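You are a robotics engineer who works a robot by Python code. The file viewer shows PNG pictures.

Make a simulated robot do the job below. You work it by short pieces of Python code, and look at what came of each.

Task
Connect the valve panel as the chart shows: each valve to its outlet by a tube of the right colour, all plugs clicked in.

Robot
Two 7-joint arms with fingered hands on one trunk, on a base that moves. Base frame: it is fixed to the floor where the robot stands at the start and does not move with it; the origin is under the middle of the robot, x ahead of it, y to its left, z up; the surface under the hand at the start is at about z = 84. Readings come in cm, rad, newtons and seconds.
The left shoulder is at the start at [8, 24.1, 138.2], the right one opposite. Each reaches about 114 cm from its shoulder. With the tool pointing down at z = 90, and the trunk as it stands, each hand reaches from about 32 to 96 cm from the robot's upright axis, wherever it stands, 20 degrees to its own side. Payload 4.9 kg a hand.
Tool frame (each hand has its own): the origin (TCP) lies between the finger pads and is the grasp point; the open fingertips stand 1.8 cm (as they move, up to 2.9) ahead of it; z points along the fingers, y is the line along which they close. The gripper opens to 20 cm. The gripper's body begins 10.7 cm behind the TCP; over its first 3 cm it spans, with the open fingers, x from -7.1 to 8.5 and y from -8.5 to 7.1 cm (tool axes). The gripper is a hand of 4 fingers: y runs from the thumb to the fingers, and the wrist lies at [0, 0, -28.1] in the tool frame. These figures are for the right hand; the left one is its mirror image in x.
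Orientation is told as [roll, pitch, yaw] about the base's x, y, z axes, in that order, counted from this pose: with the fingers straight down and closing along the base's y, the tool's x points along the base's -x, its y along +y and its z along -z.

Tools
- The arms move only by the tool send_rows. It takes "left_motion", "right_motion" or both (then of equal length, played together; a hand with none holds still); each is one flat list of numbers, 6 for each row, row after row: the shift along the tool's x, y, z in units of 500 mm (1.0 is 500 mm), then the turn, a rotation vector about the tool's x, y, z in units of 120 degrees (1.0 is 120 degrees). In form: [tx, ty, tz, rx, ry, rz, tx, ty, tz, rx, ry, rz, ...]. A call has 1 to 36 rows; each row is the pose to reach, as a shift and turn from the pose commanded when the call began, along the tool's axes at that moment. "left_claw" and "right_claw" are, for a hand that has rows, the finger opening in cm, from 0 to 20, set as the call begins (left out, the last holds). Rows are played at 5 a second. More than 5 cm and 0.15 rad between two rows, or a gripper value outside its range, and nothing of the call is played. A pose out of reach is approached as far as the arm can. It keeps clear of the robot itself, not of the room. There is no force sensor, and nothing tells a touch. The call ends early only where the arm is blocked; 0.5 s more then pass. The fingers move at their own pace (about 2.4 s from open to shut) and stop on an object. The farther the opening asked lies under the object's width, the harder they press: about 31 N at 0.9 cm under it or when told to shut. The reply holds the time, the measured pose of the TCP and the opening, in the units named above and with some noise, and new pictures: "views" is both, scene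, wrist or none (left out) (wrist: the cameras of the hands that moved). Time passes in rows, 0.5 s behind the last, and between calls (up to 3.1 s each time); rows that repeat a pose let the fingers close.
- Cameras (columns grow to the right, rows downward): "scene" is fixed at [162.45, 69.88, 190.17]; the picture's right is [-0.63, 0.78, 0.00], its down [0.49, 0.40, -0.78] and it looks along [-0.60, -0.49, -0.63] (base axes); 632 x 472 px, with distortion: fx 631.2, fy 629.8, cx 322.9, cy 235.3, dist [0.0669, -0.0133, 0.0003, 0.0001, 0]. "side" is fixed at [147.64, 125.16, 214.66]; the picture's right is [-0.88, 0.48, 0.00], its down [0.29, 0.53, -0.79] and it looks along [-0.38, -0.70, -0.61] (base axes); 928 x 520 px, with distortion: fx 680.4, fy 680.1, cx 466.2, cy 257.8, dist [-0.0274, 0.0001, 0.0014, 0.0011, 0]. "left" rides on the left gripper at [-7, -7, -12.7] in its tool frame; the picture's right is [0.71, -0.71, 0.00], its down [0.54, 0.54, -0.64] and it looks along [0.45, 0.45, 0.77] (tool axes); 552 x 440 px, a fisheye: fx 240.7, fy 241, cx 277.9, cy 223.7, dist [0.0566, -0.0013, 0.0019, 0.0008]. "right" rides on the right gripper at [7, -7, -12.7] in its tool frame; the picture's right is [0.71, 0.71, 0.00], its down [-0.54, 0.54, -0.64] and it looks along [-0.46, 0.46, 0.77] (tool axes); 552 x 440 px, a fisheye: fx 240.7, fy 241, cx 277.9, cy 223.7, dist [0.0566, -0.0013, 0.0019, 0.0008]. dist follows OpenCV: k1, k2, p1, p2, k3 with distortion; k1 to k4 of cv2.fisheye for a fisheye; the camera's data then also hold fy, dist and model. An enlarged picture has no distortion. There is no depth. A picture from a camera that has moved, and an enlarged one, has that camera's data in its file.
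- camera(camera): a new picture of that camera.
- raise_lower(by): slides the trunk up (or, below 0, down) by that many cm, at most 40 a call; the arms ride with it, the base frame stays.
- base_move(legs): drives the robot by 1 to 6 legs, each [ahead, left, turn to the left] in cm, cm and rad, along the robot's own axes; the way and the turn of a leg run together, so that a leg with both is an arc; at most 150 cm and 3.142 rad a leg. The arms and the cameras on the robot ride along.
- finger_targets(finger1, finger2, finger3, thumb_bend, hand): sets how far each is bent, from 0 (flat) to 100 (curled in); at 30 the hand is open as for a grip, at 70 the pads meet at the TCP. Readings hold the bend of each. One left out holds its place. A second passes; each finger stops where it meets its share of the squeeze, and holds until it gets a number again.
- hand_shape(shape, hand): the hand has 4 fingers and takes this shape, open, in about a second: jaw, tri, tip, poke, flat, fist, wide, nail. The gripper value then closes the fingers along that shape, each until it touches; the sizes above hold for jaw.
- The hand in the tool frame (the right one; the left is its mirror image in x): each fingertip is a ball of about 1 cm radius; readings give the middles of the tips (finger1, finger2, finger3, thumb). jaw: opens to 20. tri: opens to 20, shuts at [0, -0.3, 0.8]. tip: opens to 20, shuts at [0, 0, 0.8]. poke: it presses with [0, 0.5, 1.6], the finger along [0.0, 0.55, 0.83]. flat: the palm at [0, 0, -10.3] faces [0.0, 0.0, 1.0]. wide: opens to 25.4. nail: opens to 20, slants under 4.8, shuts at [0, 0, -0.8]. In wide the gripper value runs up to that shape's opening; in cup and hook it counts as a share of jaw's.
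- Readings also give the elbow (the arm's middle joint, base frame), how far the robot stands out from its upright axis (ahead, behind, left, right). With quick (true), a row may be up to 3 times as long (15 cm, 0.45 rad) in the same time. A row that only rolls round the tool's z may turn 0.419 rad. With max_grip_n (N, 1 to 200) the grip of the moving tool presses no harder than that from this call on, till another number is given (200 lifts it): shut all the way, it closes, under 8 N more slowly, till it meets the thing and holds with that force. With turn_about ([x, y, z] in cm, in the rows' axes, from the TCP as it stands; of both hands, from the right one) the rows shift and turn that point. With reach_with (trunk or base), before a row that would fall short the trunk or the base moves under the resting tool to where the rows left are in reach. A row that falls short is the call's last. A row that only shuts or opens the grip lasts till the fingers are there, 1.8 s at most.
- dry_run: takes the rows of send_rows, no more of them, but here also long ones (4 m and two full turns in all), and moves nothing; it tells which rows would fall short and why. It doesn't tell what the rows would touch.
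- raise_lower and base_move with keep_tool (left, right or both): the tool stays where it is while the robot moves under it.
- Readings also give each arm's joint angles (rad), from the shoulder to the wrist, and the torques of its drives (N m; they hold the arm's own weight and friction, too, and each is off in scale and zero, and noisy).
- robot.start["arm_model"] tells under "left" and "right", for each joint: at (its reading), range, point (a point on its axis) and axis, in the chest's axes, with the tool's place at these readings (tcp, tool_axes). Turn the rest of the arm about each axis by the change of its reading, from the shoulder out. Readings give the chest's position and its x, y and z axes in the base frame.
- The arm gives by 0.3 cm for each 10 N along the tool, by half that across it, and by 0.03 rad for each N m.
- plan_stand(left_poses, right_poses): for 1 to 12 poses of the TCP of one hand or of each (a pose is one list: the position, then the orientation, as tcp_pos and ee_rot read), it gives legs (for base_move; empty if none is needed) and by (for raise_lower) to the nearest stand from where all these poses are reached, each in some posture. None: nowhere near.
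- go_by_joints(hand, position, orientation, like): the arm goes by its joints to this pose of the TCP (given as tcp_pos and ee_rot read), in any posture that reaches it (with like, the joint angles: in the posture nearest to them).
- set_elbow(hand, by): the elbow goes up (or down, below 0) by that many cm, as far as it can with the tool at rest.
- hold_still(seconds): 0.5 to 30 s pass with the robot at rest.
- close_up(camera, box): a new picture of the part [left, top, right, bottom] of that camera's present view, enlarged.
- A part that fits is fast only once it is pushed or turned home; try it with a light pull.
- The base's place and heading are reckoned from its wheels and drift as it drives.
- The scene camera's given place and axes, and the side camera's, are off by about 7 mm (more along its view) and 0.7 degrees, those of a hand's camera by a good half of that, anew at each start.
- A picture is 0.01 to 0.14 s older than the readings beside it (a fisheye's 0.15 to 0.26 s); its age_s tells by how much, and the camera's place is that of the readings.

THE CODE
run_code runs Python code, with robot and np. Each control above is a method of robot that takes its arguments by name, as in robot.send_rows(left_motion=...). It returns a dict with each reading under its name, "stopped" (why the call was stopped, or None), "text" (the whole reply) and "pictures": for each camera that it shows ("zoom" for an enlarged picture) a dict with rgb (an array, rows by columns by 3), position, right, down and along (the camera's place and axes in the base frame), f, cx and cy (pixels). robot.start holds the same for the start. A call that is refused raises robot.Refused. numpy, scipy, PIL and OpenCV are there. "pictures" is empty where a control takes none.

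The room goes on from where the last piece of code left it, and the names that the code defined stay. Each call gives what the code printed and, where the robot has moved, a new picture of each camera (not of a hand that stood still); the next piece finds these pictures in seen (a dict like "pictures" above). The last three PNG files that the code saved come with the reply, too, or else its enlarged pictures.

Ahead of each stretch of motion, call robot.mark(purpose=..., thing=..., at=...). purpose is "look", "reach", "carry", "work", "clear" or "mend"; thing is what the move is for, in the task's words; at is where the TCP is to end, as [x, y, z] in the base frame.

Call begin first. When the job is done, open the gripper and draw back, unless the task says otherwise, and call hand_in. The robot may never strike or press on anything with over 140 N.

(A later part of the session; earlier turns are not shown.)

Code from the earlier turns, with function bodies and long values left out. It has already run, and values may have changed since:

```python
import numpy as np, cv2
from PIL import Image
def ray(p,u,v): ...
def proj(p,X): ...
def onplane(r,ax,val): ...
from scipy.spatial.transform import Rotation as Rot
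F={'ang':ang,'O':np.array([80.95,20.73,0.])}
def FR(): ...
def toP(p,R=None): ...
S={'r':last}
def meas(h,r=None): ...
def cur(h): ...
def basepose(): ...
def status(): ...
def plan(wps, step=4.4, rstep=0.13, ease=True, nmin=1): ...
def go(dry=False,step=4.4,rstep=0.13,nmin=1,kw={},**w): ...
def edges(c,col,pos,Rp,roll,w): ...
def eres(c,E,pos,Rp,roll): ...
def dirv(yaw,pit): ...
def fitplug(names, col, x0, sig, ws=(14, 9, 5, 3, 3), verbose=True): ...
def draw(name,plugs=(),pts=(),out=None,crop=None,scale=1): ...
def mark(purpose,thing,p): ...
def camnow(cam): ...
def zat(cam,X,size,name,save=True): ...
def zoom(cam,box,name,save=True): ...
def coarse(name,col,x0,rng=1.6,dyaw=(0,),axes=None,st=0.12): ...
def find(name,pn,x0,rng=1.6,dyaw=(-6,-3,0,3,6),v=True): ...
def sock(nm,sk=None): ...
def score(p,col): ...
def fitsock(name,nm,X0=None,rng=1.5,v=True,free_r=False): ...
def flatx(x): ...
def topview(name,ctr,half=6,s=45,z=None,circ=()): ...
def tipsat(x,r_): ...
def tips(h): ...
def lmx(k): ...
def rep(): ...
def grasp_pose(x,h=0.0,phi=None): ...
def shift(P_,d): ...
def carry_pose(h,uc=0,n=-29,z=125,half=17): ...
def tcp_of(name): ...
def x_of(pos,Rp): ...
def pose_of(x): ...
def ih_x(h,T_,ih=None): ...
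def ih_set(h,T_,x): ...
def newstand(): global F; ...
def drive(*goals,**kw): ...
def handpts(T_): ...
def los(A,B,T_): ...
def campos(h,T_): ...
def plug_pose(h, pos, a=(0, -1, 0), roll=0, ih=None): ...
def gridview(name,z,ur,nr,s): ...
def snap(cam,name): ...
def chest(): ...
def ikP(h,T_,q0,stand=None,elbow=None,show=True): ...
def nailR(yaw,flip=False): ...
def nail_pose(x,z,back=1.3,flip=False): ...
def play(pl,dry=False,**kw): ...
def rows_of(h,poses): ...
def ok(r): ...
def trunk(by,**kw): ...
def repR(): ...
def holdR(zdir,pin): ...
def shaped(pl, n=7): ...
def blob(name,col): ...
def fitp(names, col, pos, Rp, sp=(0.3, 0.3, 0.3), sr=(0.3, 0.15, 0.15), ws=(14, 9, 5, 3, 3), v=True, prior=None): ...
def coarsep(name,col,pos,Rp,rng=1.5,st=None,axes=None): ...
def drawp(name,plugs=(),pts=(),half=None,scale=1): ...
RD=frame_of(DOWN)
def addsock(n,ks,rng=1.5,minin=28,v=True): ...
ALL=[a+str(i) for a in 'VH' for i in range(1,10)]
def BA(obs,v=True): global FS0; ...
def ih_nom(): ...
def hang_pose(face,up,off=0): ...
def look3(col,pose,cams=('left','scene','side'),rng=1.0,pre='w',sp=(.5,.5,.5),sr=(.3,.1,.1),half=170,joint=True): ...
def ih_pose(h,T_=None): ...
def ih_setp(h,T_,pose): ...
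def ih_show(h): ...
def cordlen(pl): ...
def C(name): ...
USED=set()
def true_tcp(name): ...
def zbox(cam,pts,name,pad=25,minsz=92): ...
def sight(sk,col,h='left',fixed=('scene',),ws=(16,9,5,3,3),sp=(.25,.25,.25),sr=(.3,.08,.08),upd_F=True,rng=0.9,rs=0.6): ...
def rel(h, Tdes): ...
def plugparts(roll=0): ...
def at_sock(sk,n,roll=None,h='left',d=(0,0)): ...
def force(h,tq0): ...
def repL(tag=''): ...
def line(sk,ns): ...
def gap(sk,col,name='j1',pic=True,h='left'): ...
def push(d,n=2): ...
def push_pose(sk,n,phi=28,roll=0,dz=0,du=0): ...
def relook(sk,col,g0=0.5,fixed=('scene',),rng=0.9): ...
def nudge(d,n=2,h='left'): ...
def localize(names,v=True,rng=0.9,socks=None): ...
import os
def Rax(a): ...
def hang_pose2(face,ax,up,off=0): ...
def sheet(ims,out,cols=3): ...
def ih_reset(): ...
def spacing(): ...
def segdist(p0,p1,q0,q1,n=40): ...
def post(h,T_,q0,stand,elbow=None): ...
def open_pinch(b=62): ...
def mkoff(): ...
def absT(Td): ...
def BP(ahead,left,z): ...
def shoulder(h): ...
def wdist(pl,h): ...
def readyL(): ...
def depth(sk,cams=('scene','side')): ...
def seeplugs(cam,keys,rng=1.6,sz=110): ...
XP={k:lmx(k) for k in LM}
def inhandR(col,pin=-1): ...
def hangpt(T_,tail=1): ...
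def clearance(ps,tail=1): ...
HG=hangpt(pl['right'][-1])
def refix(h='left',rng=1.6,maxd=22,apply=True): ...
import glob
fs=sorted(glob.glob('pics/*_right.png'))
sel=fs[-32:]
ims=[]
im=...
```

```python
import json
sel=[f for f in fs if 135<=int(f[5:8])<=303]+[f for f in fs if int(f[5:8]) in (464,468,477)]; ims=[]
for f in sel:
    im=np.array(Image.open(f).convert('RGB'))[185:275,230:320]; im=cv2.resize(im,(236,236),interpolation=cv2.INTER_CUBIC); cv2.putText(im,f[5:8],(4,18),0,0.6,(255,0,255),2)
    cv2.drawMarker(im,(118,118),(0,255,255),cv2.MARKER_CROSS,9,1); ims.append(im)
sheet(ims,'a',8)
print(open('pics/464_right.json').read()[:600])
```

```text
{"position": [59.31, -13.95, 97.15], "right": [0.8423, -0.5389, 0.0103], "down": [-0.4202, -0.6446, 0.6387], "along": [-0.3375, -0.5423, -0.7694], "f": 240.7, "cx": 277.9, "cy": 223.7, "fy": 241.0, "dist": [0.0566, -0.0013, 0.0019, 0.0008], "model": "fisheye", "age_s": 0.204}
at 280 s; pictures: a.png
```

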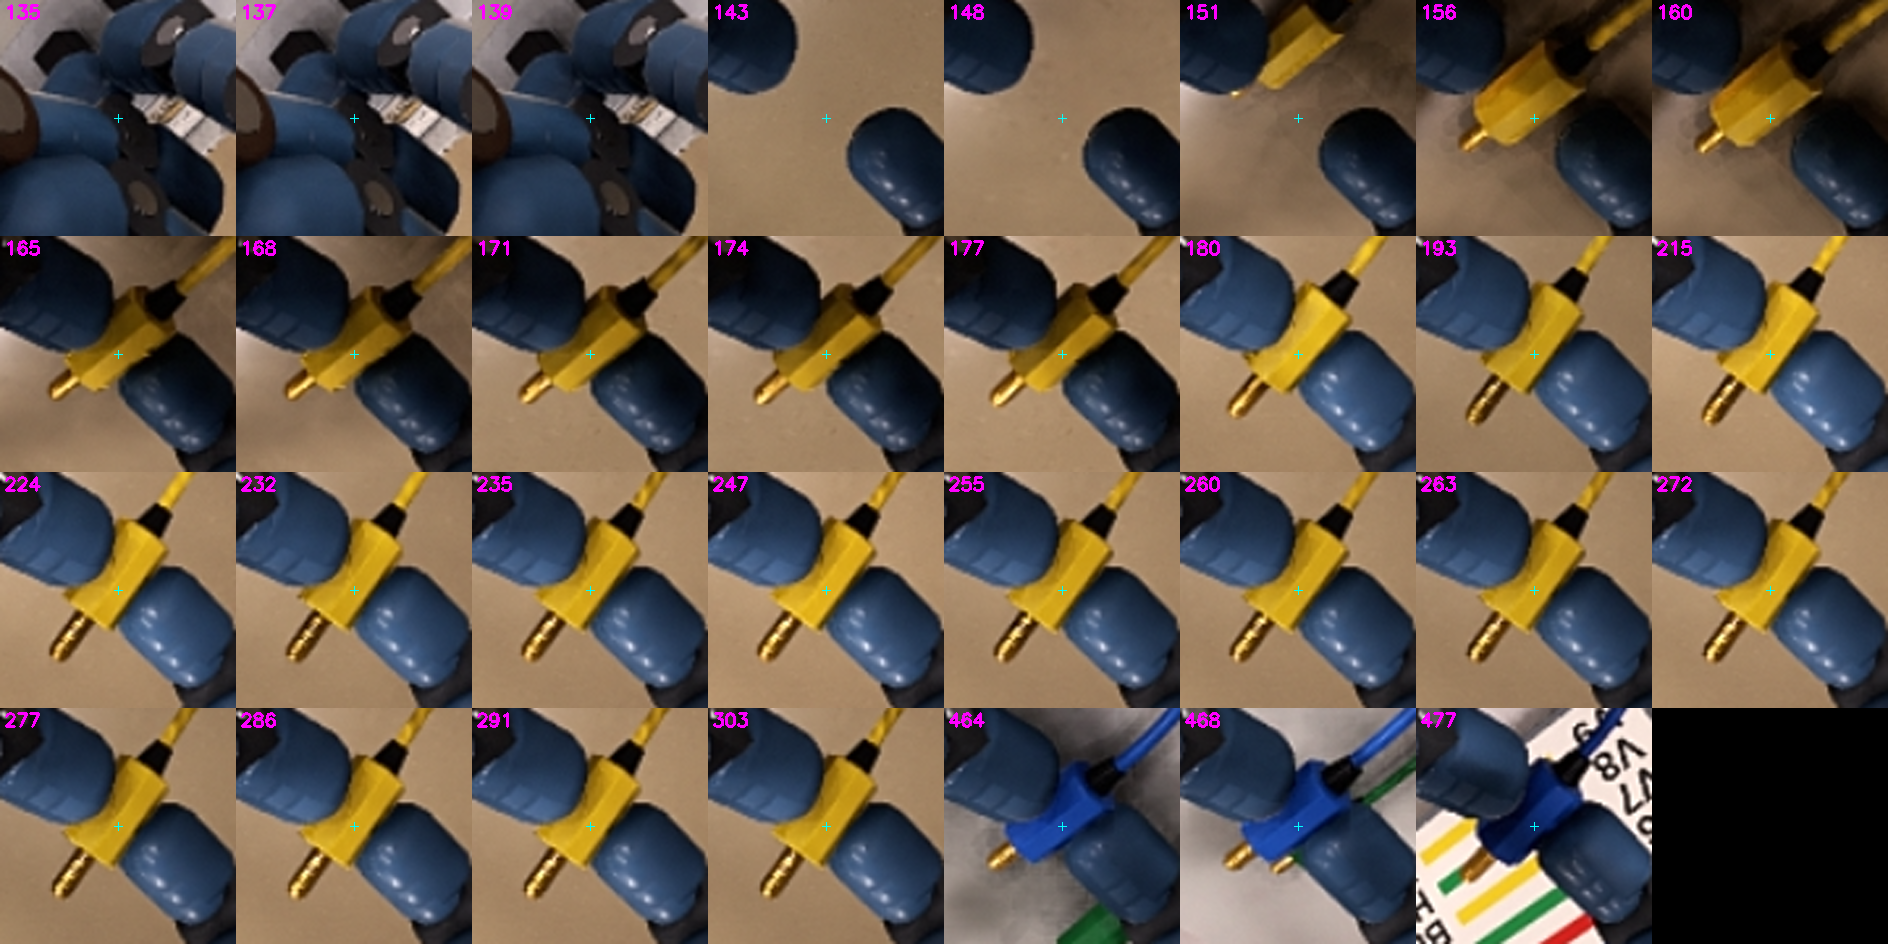

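```python
def pix(cam,u,v,z=84.61,name=None):
    c=camnow(cam) if name is None else C(name); return onplane(ray(c,u,v),2,z)
pa=pix('scene',217,335); pb=pix('scene',255,294); print(pa,pb)
ims=[]; res={}
for k,p,yw in (('bA',pa,55),('bB',pb,45)):
    x_=np.r_[p[:2],84.61,np.radians(yw),0,0]
    zat('scene',p,70,'t1',0); zat('side',p,90,'t2',0)
    xa=find('t1',k,x_,dyaw=(-24,-16,-8,0,8,16,24)); xb=find('t2',k,xa,rng=0.8)
    xx=fitplug(['t1','t2'],'b',xa,[.3,.3,.3,.1,.1,.3],ws=(5,3,3)); res[k]=xx
    ims+=[draw('t1',[xx],crop=(xx[:3],230)),draw('t2',[xx],crop=(xx[:3],230))]
sheet(ims,'a',4)
```

```text
[ 15.85 -33.7   84.61] [  0.71 -33.13  84.61]
bA ['t1'] b [ 15.54 -34.23  84.61] yaw 59.3 pitch -0.0 roll 0 ['69/91']
bA ['t2'] b [ 15.58 -34.21  84.61] yaw 60.3 pitch -0.1 roll -0 ['56/74']
['t1', 't2'] b [ 15.61 -34.14  84.64] yaw 60.5 pitch -4.6 roll -1 ['81/93', '74/81']
bB ['t1'] b [  0.59 -33.33  84.61] yaw 43.3 pitch -0.0 roll 0 ['58/79']
bB ['t2'] b [  0.62 -33.36  84.61] yaw 43.4 pitch -0.1 roll 0 ['69/74']
['t1', 't2'] b [  0.69 -33.26  84.72] yaw 43.1 pitch -1.0 roll 5 ['75/80', '72/76']
at 280 s; pictures: a.png
```

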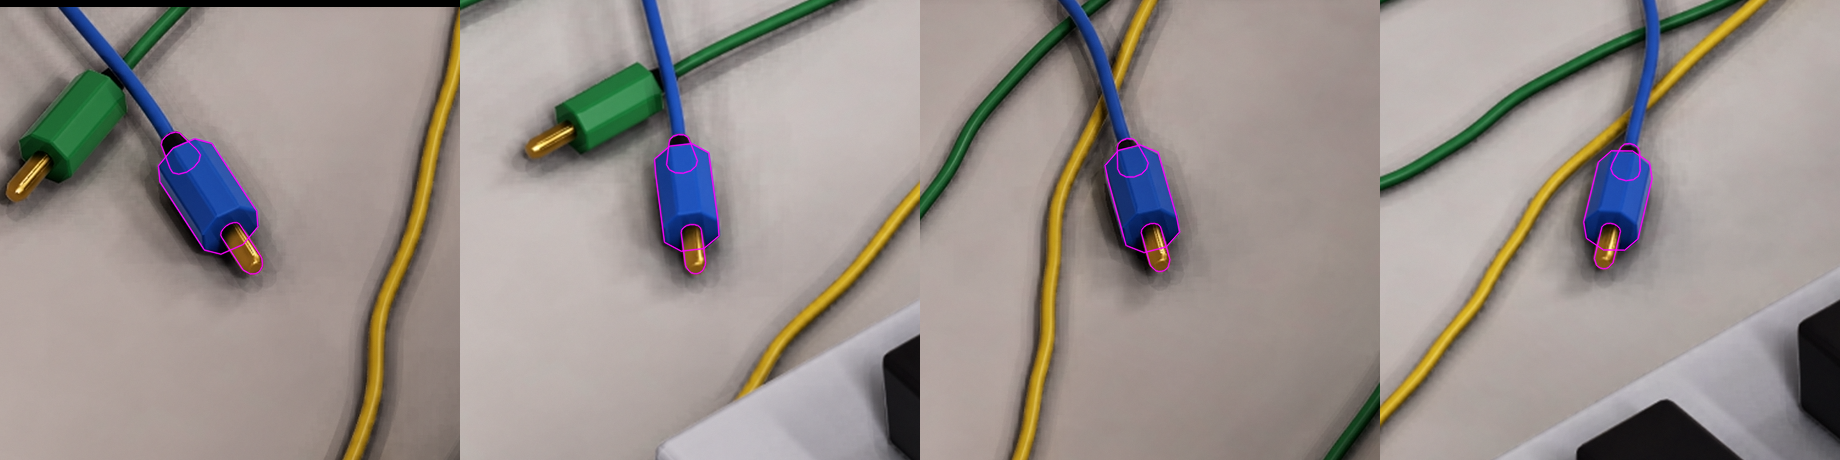

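```python
print([l for l in S['r']['text'].split('\n') if l.startswith('stands')])
xA=res['bA'].copy(); xA[3]=np.radians(56)
def upR(az,el,flip):
    # tool z at azimuth az (panel frame, deg), el below level; pin up; tool y level
    z=np.array([np.cos(np.radians(az))*np.cos(np.radians(el)),np.sin(np.radians(az))*np.cos(np.radians(el)),-np.sin(np.radians(el))])
    pin=np.array([np.cos(np.radians(az))*np.sin(np.radians(el)),np.sin(np.radians(az))*np.sin(np.radians(el)),np.cos(np.radians(el))])
    x=pin if flip else -pin; return np.stack([x,np.cross(z,x),z],1)
qR=np.array(S['r']['right_joint angles'])
for flip in (True,False):
    q=np.array([0.5,1.5,-1.95,1.07,1.68,-1.2,0.56]); print('flip',flip)
    for T_,st in ((nail_pose(xA,84,flip=flip),(20,46,-90,138)),((np.array([13,-36,98.]),upR(-20,80,flip)),(20,46,-90,138)),((np.array([10,-40,120.]),upR(-65,35,flip)),(20,46,-90,138)),((np.array([8,-22,168.]),upR(-65,15,flip)),(15,66,-90,138)),((np.array([24,12,152.]),upR(-50,20,flip)),(15,66,-90,138)),((np.array([0,16,110.]),upR(-60,25,flip)),(15,66,-90,138)),((np.array([21,9,55.]),upR(-60,50,flip)),(15,66,-90,138))):
        q,e,P_=post('right',T_,q,st); print('  e%.1f'%e,q,'elbow',P_[3])
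```

```text
['stands out: [65.0, 30.0, 39.9, 55.5]']
flip True
  e0.0 [ 0.18  1.38 -1.94  0.93  1.64 -1.16 -0.21] elbow [ -8.49  -4.96 128.14]
  e0.0 [ 0.39  1.58 -1.9   1.23  1.77 -1.11  1.14] elbow [-17.64  -4.24 137.31]
  e0.0 [ 0.79  1.32 -1.41  1.86  0.8  -1.01  2.28] elbow [-32.36   5.06 127.76]
  e0.0 [ 0.61  1.81 -0.97  1.54  1.11 -1.06  2.18] elbow [-31.25  21.69 151.1 ]
  e0.0 [ 0.6   1.77 -0.95  2.4   1.04 -1.36  2.8 ] elbow [-30.98  20.97 149.38]
  e7.3 [ 1.13 -0.4  -0.71  2.57  0.77 -1.6   0.75] elbow [ 4.85 62.13 95.54]
  e0.0 [ 1.3  -0.49 -1.1   1.3   0.14 -0.59  0.6 ] elbow [10.49 60.23 97.75]
flip False
  e0.0 [ 0.16  1.42 -2.04  0.93  1.74 -1.11  2.92] elbow [ -7.89  -5.32 129.66]
  e24.2 [-0.02  1.37 -2.46  0.03  2.86 -1.46  3.  ] elbow [ -0.98  -4.57 126.33]
  e41.2 [ 0.16  1.36 -1.52  0.03  2.86 -1.12  3.  ] elbow [ -7.38  -5.24 129.07]
  e41.2 [ 0.09  1.86 -1.3   0.03  2.86 -0.94  3.  ] elbow [ -9.1   16.06 152.19]
  e68.0 [-0.08  1.83 -1.52  0.03  2.86 -1.66  3.  ] elbow [ -1.87  16.03 149.95]
  e64.2 [ 0.47  0.89 -1.32  0.03  2.86 -1.84  2.61] elbow [-21.81  25.21 110.74]
  e15.0 [-0.59  0.52  0.48  0.03  2.86 -0.23  1.42] elbow [  3.32  36.19 101.25]
at 280 s; pictures: none, as the robot has not moved
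```

```python
stand=np.array([20,46.]); b=basepose(); dB=np.r_[stand-b[:2],0]
Tp=nail_pose(xA,118,flip=True); Tp=(Tp[0]-dB,Tp[1])
pl=plan(dict(left=[readyL()],right=[Tp])); print(wdist(pl,'left'),wdist(pl,'right'))
r=play(pl,dry=True)
if ok(r):
    mark('mend','blue tube',nail_pose(xA,84,flip=True)[0]); play(pl,right_claw=2.8); drive([*stand,np.radians(-90)])
    Th=nail_pose(xA,90.5,flip=True); r=go(right=[Th],dry=True)
    if ok(r): go(right=[Th],step=4.0)
    status()
```

```text
[35. 35. 36. 37. 37. 38. 40. 41. 43. 44. 45.] [42. 44. 47. 51. 54. 58. 62. 66. 70. 75. 76.]
rows 11 every row is in reach
rows 8 every row is in reach
t 289.0 base [20.06 46.95] -90.0 chest z 138.49
left tcp [ 49.63 -12.35 120.73] err [ 0.03  0.05 -0.1 ] [-0.03  0.05  0.06] elbow [ 71.82  25.89 105.58] q [ 1.24  0.68 -0.81  2.27  1.44 -1.74 -0.33] bend [57.0, 100.0, 57.0, 93.0]
right tcp [ 14.68 -35.14  90.56] err [-0.21  0.07  0.06] [-0.21  0.   -0.19] elbow [-12.38  -3.79 126.46] q [ 0.28  1.3  -1.61  1.07  1.35 -1.4  -0.16] bend [0.0, 70.0, 0.0, 59.0]
at 289 s; pictures: scene, right, left, side
```

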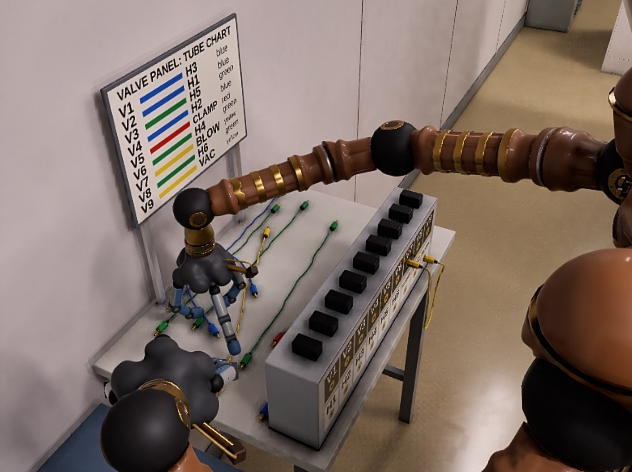

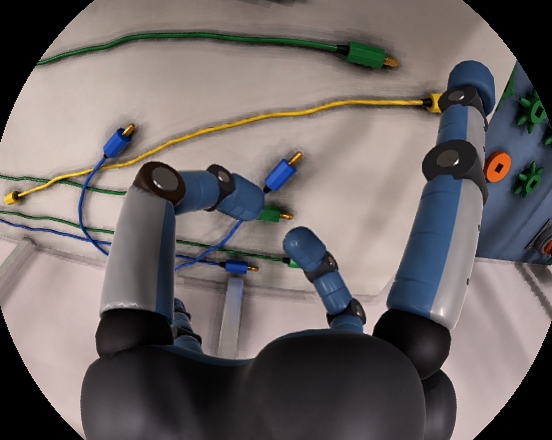

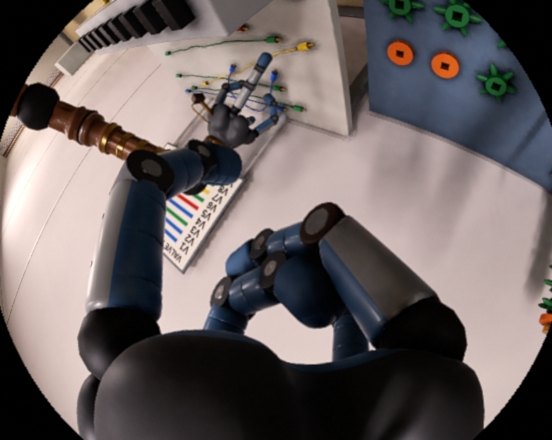

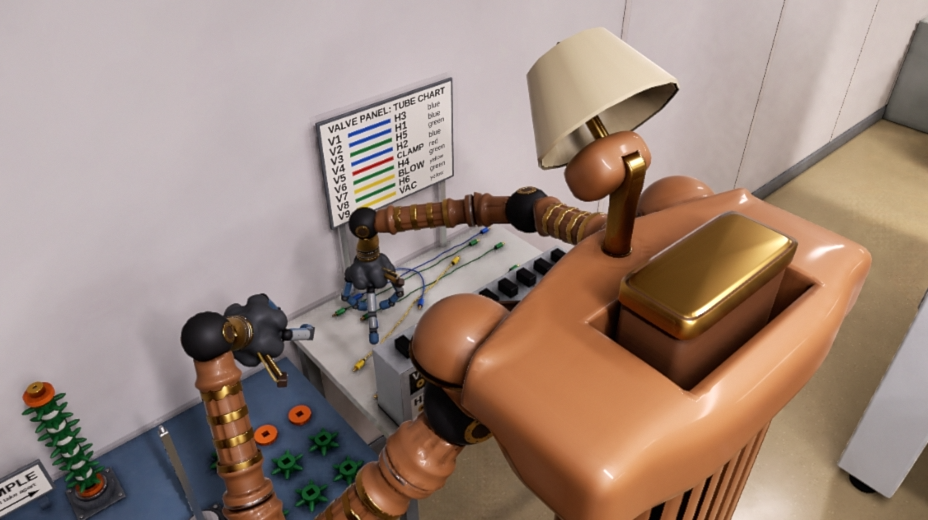

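```python
XP['bA']=res['bA'].copy(); XP['bB']=res['bB'].copy()
o=seeplugs('right',['bA','g2L','g3L','bB']); print(tips('right'))
```

```text
bA ['pbA'] b [ 15.68 -34.    84.64] yaw 60.2 pitch -4.6 roll -1 ['124/141']
   d [0.06 0.14]
g2L ['pg2L'] g [ 15.84 -39.62  84.61] yaw 0.1 pitch -0.0 roll -0 ['94/127']
   d [-0.77  0.1 ]
g3L ['pg3L'] g [ 20.46 -23.59  84.62] yaw 4.1 pitch -0.0 roll -0 ['80/121']
   d [0.28 0.35]
bB ['pbB'] b [  0.53 -33.06  84.72] yaw 43.1 pitch -1.0 roll 5 ['87/92']
   d [-0.16  0.2 ]
[[ 22.78 -23.14  91.73]
 [ 16.7  -36.5   91.36]
 [  6.48 -47.19  91.88]
 [ 12.7  -33.86  91.38]]
at 289 s; pictures: a.png
```

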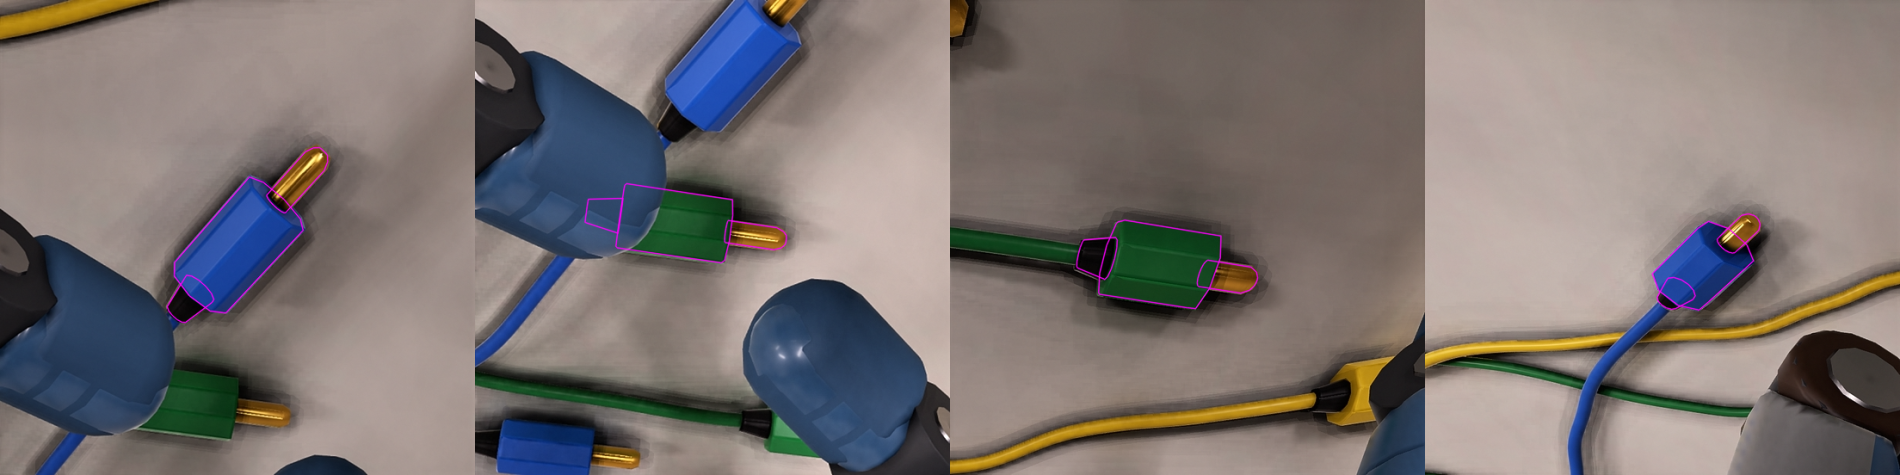

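```python
def nail_at(x,z,yaw,back=1.45,flip=False):
    p=x[:3]-dirv(x[3],0)*back; return np.array([p[0],p[1],z]),nailR(yaw,flip)
xb=o['bA']; yw=np.radians(54.5); T0=nail_at(xb,84.0,yw,flip=True)
play({'right':[nail_at(xb,z,yw,flip=True) for z in (88.5,86.5,85.2,84.4,84.0)]}); repR()
play({'right':[T0]},right_claw=0,max_grip_n=5); repR()
if 0.9<S['r']['right_opening']<1.7:
    play({'right':[shift(T0,[0,0,0.8*i]) for i in range(1,5)]}); repR()
```

```text
tcp [ 14.94 -35.22  84.06] err [-0.02  0.04  0.06] tips z [85.27 84.8  85.34 84.88] [-0.02  2.29 -0.74 -0.05 -2.36 -0.82] open 2.78 tq [-0.76 37.16 10.87  2.42 -0.06 -0.09  0.07]
tcp [ 14.93 -35.21  84.08] err [-0.03  0.05  0.08] tips z [85.29 84.84 85.36 84.84] [-0.04  1.66 -0.76 -0.01 -1.51 -0.76] open 1.26 tq [-0.61 37.02 10.56  2.18 -0.06 -0.06  0.08]
tcp [ 14.9  -35.28  87.42] err [-0.05 -0.03  0.22] tips z [87.22 88.21 87.09 88.18] [ 0.04  1.62 -0.79 -0.01 -1.51 -0.76] open 1.17 tq [-1.1  37.62 11.55  2.42 -0.14  0.07  0.04]
at 293 s; pictures: scene, right, side
```

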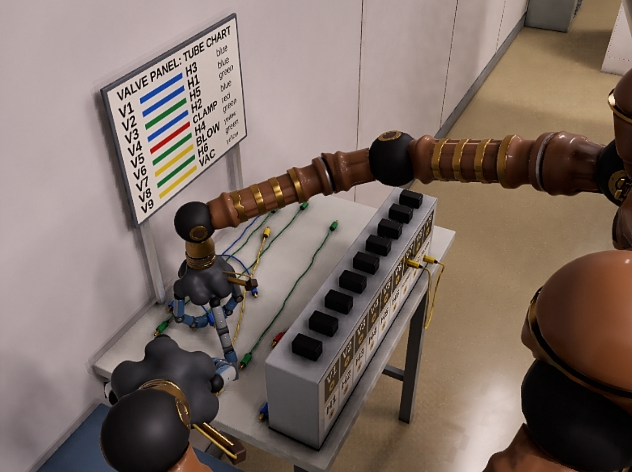

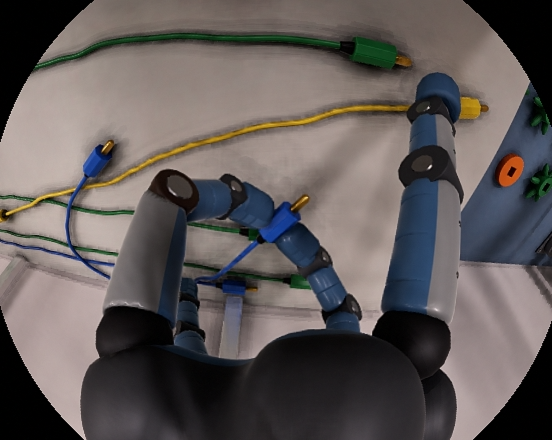

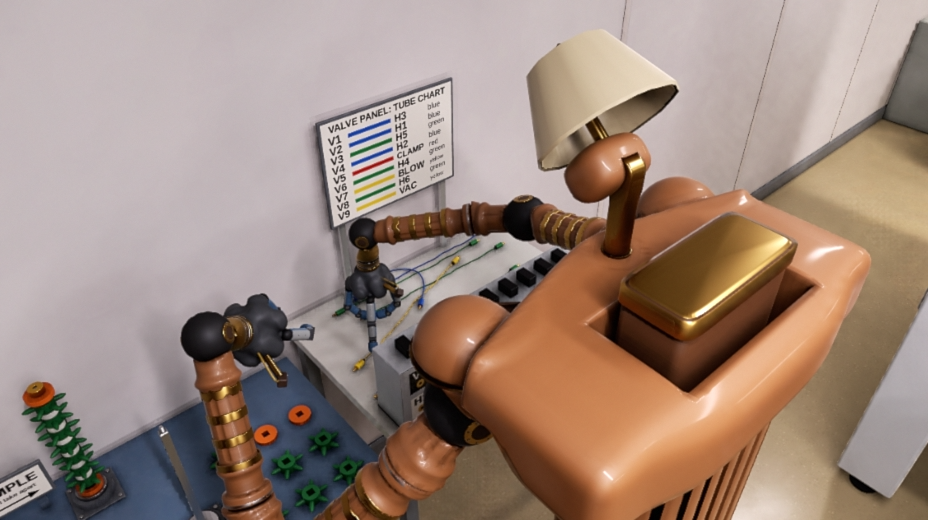

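```python
im=inhandR('b',pin=1); pR=toP(*meas('right'))[0]; zat('scene',pR,70,'s3',0); zat('left',pR,92,'s4',0)
sheet([im,C('s3')['rgb'],C('s4')['rgb']],'a',3)
```

```text
plug centre in tool [ 0.35  0.06 -0.77] axis [ 1.   -0.05  0.07] open 1.17 tips [ 0.04  1.62 -0.79 -0.01 -1.51 -0.76]
at 293 s; pictures: a.png
```

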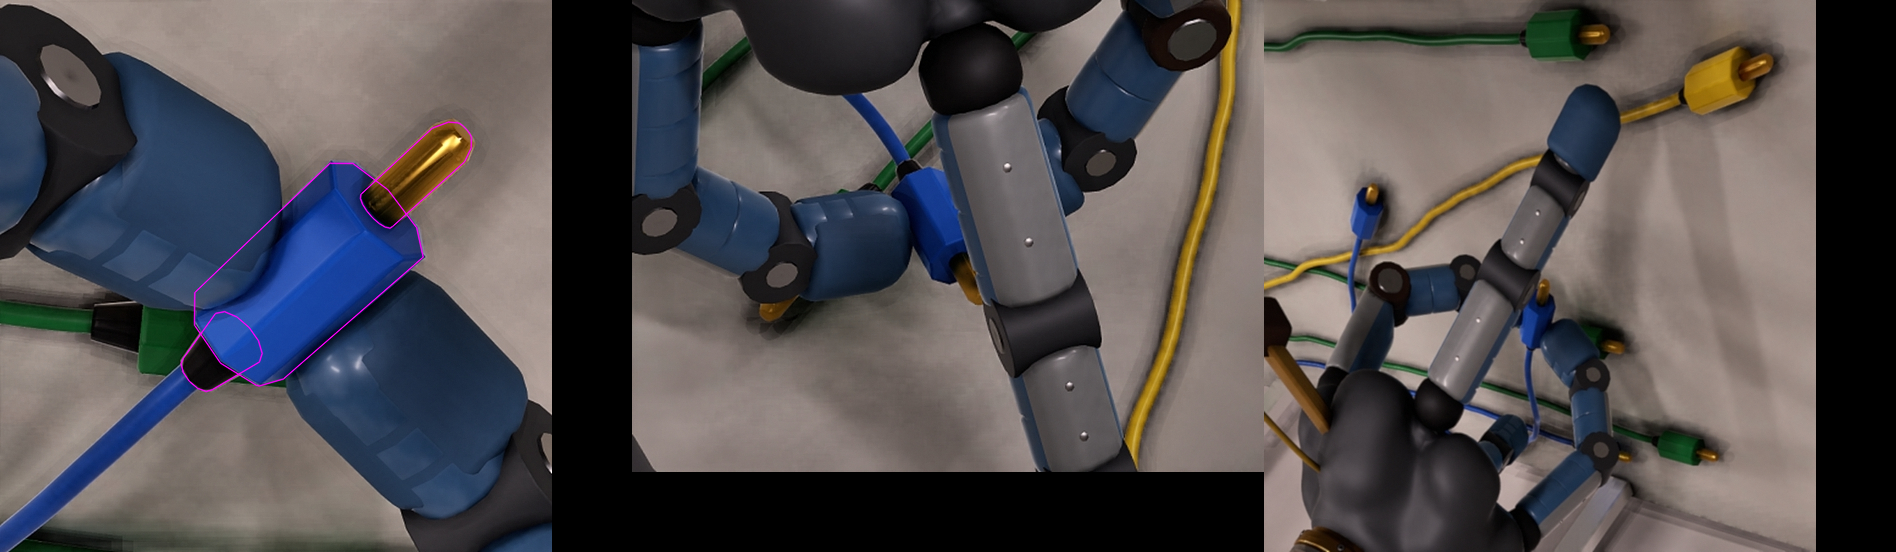

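```python
way=[(np.array([14.5,-35,93.]),upR(45,90,True)),(np.array([13,-35,103.]),upR(0,80,True)),(np.array([11,-36,115.]),upR(-35,58,True)),(np.array([9,-37,125.]),upR(-52,35,True))]
pl=plan({'right':way}); print(len(pl['right']))
print(np.array([p+13*R[:,0] for p,R in pl['right']])[:,1].min(), np.array([abs(R[2,1]) for p,R in pl['right']]).max())
r=play(pl,dry=True)
if ok(r):
    mark('carry','blue tube',[24.5,12,152]); play(pl,right_claw=0,max_grip_n=12); repR(); status()
```

```text
19
-43.155742014009505 0.011884030921497608
rows 19 every row is in reach
tcp [  8.57 -37.02 125.01] err [-0.43 -0.02  0.01] tips z [135.37 125.42 115.22 125.42] [-0.1   1.5  -0.86 -0.02 -1.34 -0.74] open 1.09 tq [-0.92 29.46 13.98  4.66 -0.53  1.91  0.05]
t 296.9 base [20.06 46.95] -90.0 chest z 138.21
left tcp [ 49.71 -12.25 120.79] err [ 0.11  0.16 -0.04] [-0.   -0.    0.06] elbow [ 72.11  25.92 105.47] q [ 1.24  0.69 -0.81  2.27  1.44 -1.74 -0.32] bend [57.0, 100.0, 57.0, 91.0]
right tcp [  8.57 -37.02 125.01] err [-0.43 -0.02  0.01] [ 0.14 -0.1  -0.2 ] elbow [-32.94   7.47 124.01] q [ 0.83  1.21 -1.18  1.89  1.07 -1.1   1.84] bend [17.0, 73.0, 25.0, 63.0]
at 297 s; pictures: scene, right, side
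```

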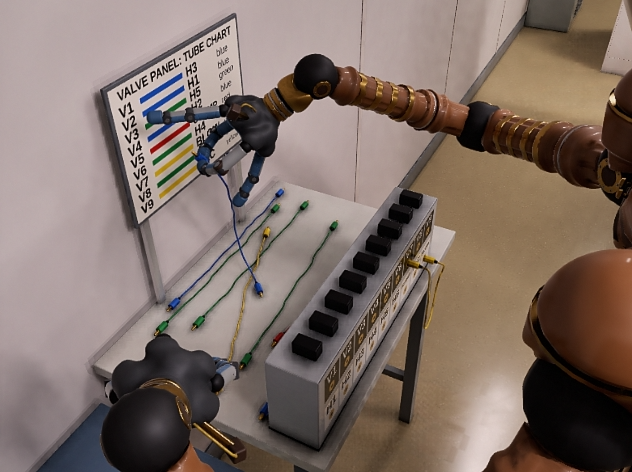

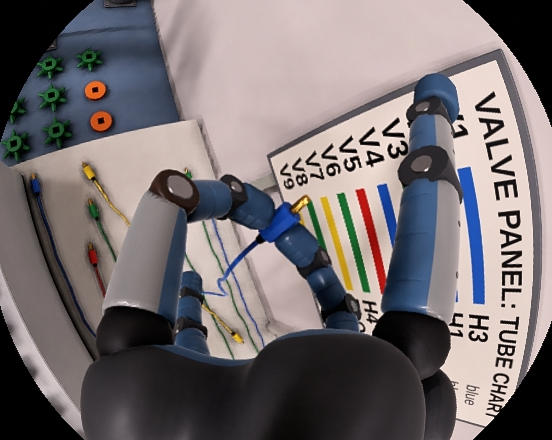

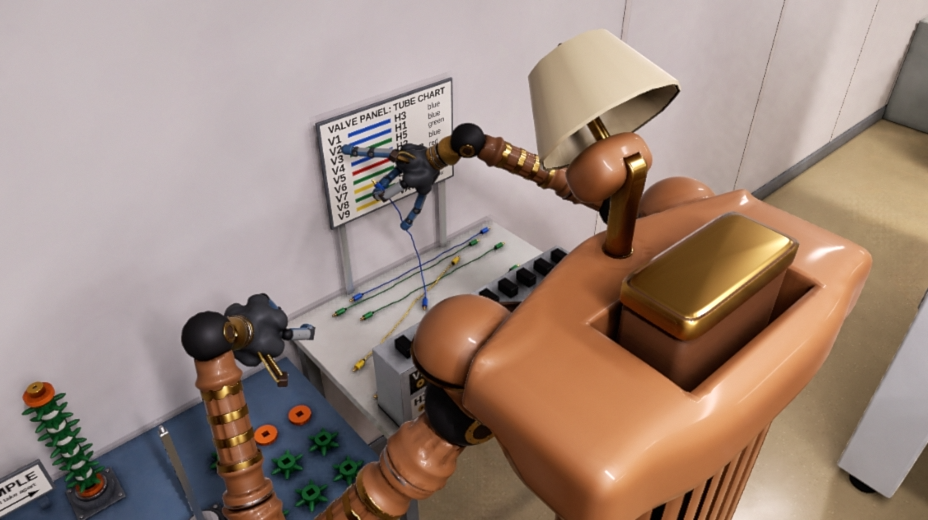

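```python
im=inhandR('b',pin=1); pR=toP(*meas('right'))[0]; zat('scene',pR,100,'s3',0)
sheet([im,C('s3')['rgb']],'a',3)
```

```text
plug centre in tool [ 0.3   0.09 -0.85] axis [ 1.   -0.06  0.01] open 1.09 tips [-0.1   1.5  -0.86 -0.02 -1.34 -0.74]
at 297 s; pictures: a.png
```

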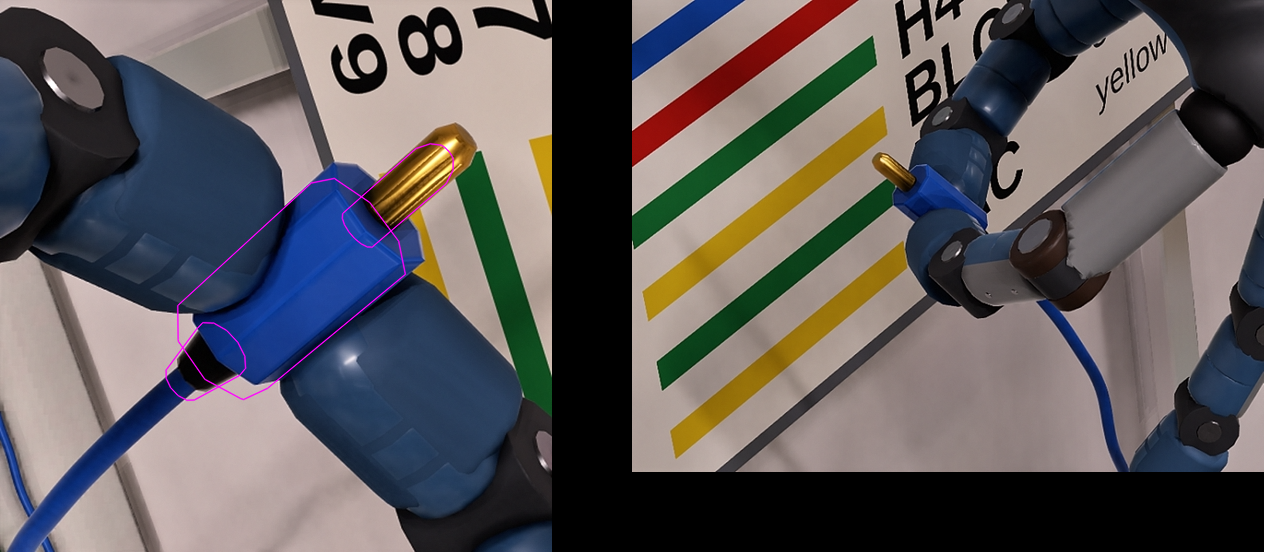

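```python
drive([15,64.5,np.radians(-90)]); repR()
def hangpt(T_,tail=-1):
    t=T_[1][:,0]*tail; d=np.array([t[0],t[1],0]); s=np.linalg.norm(d); return T_[0]-0.8*T_[1][:,2]+5.0*d-[0,0,52.3-2.2*s]
way=[(np.array([4,-27,141.]),upR(-60,25,True)),(np.array([6,-25,165.]),upR(-62,14,True)),(np.array([14,-12,171.]),upR(-58,12,True)),(np.array([24,7,169.]),upR(-50,12,True)),(np.array([26,10.5,151.]),upR(-48,15,True))]
pl=shaped(plan({'right':way},ease=False,step=4.0)); print(len(pl['right']),clearance(pl['right'],-1),wdist(pl,'right'),hangpt(pl['right'][-1]))
HG=hangpt(pl['right'][-1]); UPH=np.array([0.87,0.5,0])
plL=plan({'left':[hang_pose(HG,UPH,8)]},step=3.2); n=len(pl['right']); m=len(plL['left'])
pl['left']=[cur('left')]*(n-m)+plL['left']; print(wdist(plL,'left'))
r=play(pl,dry=True)
if ok(r) and S['r']['right_opening']>0.6 and clearance(pl['right'],-1).min()>=5:
    play(pl); status(); repR()
```

```text
tcp [  3.75 -19.44 125.07] err [0. 0. 0.] tips z [135.65 125.54 115.3  125.48] [ 0.04  1.47 -0.77 -0.02 -1.34 -0.74] open 1.06 tq [-1.88 29.76 14.22  4.25 -0.35  1.94  0.03]
31 [ 6.  7.  8.  9. 10. 11. 12. 13. 13. 13. 13. 12. 11. 10. 10.  9.  9. 10. 10. 10.  9.  9.  9.  9. 10. 11. 11. 12. 12. 12. 12.] [58. 58. 59. 60. 60. 61. 62. 63. 63. 64. 64. 65. 65. 64. 64. 63. 61. 59. 57. 55. 53. 51. 49. 47. 44. 42. 40. 39. 38. 38. 37.] [24.62 12.04 99.48]
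[44. 43. 41. 40. 39. 39. 38. 37. 37. 37.]
rows 31 every row is in reach
t 311.2 base [14.  64.5] -89.7 chest z 138.28
left tcp [ 32.19  16.16 101.75] err [ 0.03 -0.21 -0.04] [0.05 0.15 0.06] elbow [ 83.02  50.34 132.96] q [ 1.51  1.5  -2.13  2.46  1.11 -0.4  -0.04] bend [57.0, 100.0, 57.0, 92.0]
right tcp [ 26.08  10.42 150.94] err [ 0.08 -0.08 -0.06] [-0.09  0.18 -0.39] elbow [-26.07  14.45 141.43] q [ 0.45  1.59 -0.93  2.46  0.84 -1.5   2.73] bend [16.0, 73.0, 26.0, 63.0]
tcp [ 26.08  10.42 150.94] err [ 0.08 -0.08 -0.06] tips z [163.39 151.18 139.67 151.13] [ 0.04  1.47 -0.77 -0.04 -1.35 -0.91] open 1.06 tq [-1.35 24.66 11.49 -5.32 -1.92  0.87  0.12]
at 312 s; pictures: scene, right, left, side
```

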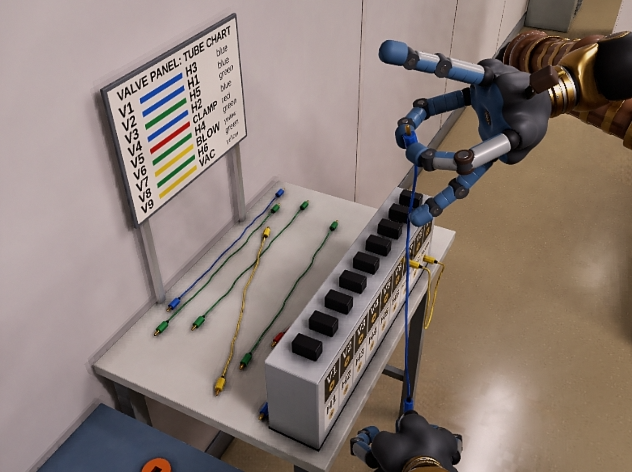

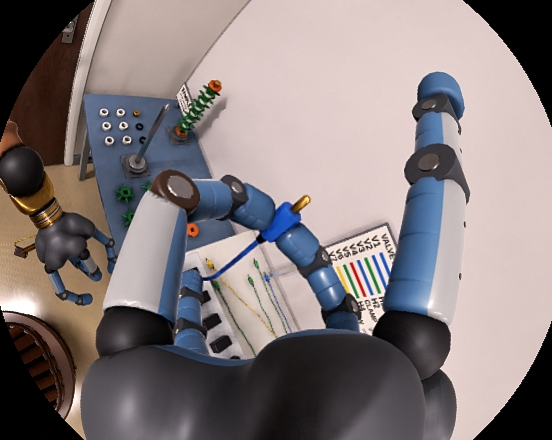

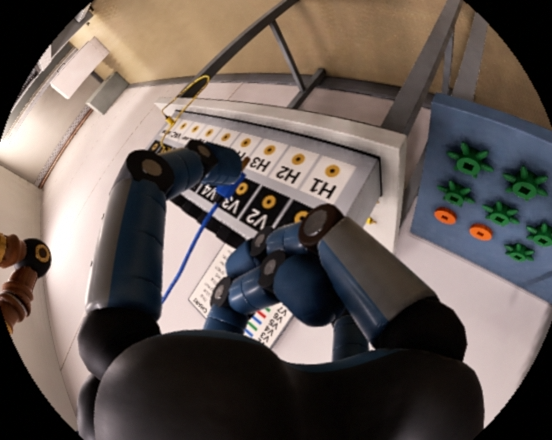

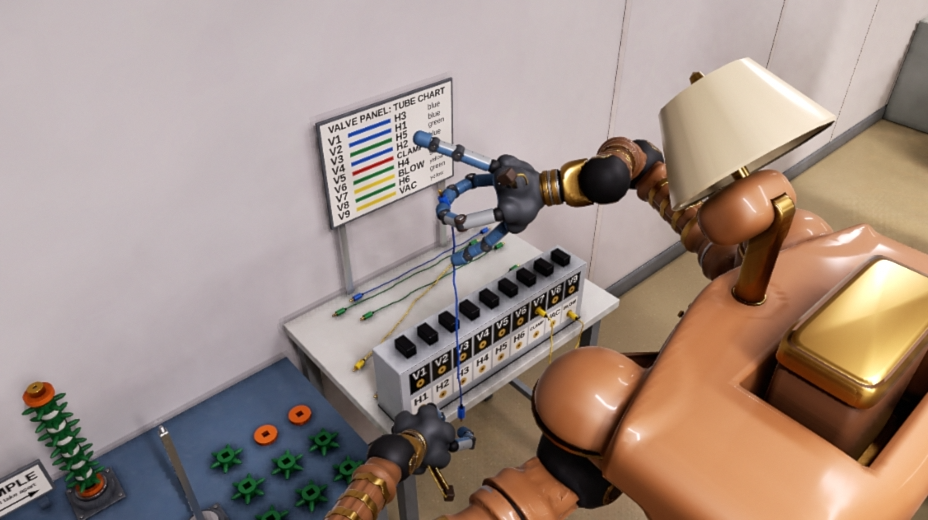

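```python
im0=refix()
o=look3('b',(HG,RD),cams=('left','scene','side'),rng=4.0)
```

```text
left [('V1', 31), ('H1', 60), ('V2', 60), ('H2', 60), ('H3', 60)] shift [ 0.17 -0.3  -0.1 ] rot [0.01 0.03 0.02] res 0.3
true - reckoned [ 0.05 -0.41 -0.05]
['wleft'] [24.53 11.38 99.69] axis [ 0.05 -0.01 -1.  ] d [ 0.01  0.3  -0.38] [ 4.4  0.7 -3. ] ['110/149']
['wscene'] [24.16 10.76 99.89] axis [ 0.01 -0.06 -1.  ] d [ 0.13  0.05 -0.08] [ 2.5  3.3 -0.6] ['110/114']
['wside'] [ 24.21  11.08 100.19] axis [ 0.   -0.08 -1.  ] d [ 0.03  0.03 -0.15] [-0.7  4.3 -0.1] ['81/90']
tri [23.86 10.65 99.51] [0.01 0.02 0.03]
at 318 s; pictures: a.png
```

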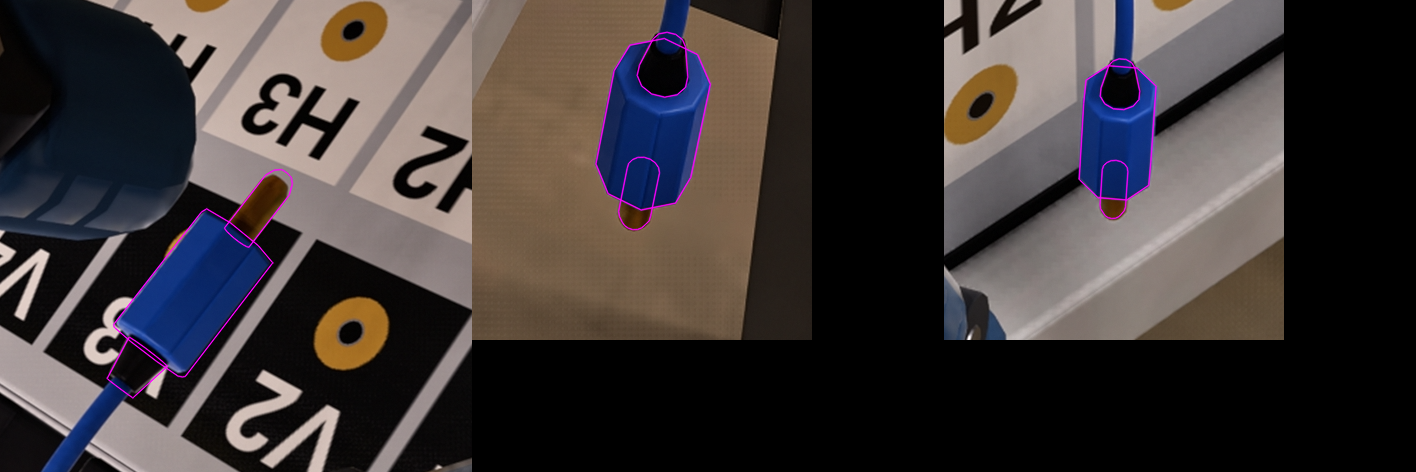

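```python
o=look3('b',(HG,RD),cams=('left','scene','side'),rng=4.0)
```

```text
['wleft'] [24.55 11.33 99.71] axis [ 0.05 -0.02 -1.  ] d [ 0.1   0.34 -0.34] [ 2.7  1.  -2.8] ['95/147']
['wscene'] [24.13 10.68 99.91] axis [ 0.01 -0.06 -1.  ] d [ 0.11  0.12 -0.05] [ 2.6  3.5 -0.5] ['109/114']
['wside'] [ 24.2   11.04 100.22] axis [ 0.   -0.08 -1.  ] d [ 0.07 -0.02 -0.11] [-1.   4.5 -0.1] ['80/89']
tri [23.83 10.58 99.51] [0.01 0.01 0.01]
at 323 s; pictures: a.png
```

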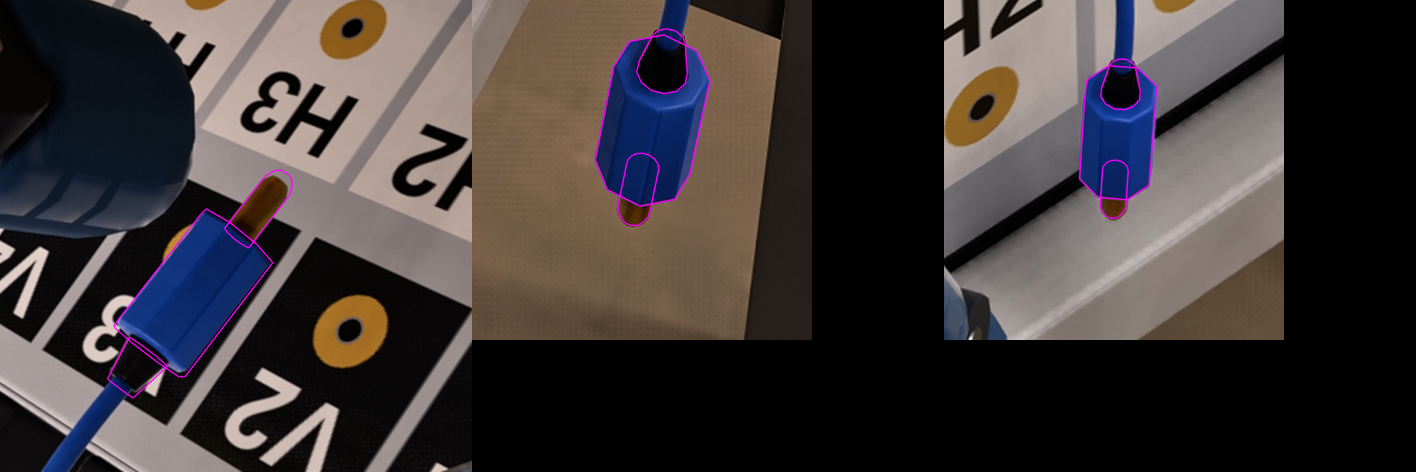

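```python
def hang_meas(col,X0,rng=1.0,cams=('left','scene','side'),ax0=(0,0,-1)):
    o=look3(col,(np.array(X0,float),Rax(ax0)),cams=cams,rng=rng); X=o['X']; ns=['w'+c for c in cams]
    best=None
    for ro in (0,22):
        R0_=Rax(ax0)@Rot.from_euler('x',np.radians(ro)).as_matrix()
        p,R_=fitp(ns,col,X,R0_,sp=(.15,.15,.15),sr=(.3,.1,.1),ws=(6,4,3),v=False)
        sc=sum((np.abs(eres(C(n),edges(C(n),col,p,R_,0,3)[0],p,R_,0))<1.3).sum() for n in ns)
        if best is None or sc>best[0]: best=(sc,p,R_)
    print('joint',best[1],best[2][:,0],best[0]); return best[1],best[2][:,0]
X,ax=hang_meas('b',o['X'],rng=0.7)
Tg=hang_pose2(X,ax,UPH,0); way=[hang_pose2(X,ax,UPH,3.5),Tg]
r=go(left=way,step=2.4,dry=True)
if ok(r) and np.linalg.norm(X-[23.84,10.6,99.5])<0.4:
    mark('reach','blue tube',Tg[0]); go(left=way,step=2.4); status()
```

```text
['wleft'] [23.63 10.37 99.47] axis [ 0.03 -0.03 -1.  ] d [ 0.07  0.21 -0.19] [ 8.5  1.6 -1.6] ['123/140']
['wscene'] [23.79 10.57 99.45] axis [ 0.02 -0.06 -1.  ] d [ 0.08  0.   -0.06] [ 2.5  3.3 -1. ] ['108/112']
['wside'] [23.78 10.54 99.46] axis [ 0.01 -0.07 -1.  ] d [ 0.07 -0.   -0.07] [-0.6  4.  -0.5] ['83/89']
tri [23.83 10.58 99.52] [0.   0.01 0.01]
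joint [23.84 10.59 99.54] [ 0.   -0.06 -1.  ] 279
rows 6 every row is in reach
t 334.9 base [14.05 64.09] -89.7 chest z 138.28
left tcp [ 24.49  11.05 101.86] err [ 0.05 -0.03  0.03] [ 0.03 -0.03  0.24] elbow [ 78.85  44.41 122.4 ] q [ 1.38  1.24 -2.01  2.42  0.87 -0.64  0.14] bend [57.0, 100.0, 57.0, 93.0]
right tcp [ 26.13  10.   150.94] err [ 0.09 -0.09 -0.06] [-0.1   0.19 -0.34] elbow [-25.87  14.22 141.45] q [ 0.45  1.59 -0.93  2.46  0.84 -1.51  2.73] bend [16.0, 73.0, 26.0, 63.0]
at 335 s; pictures: scene, left, side, a.png
```

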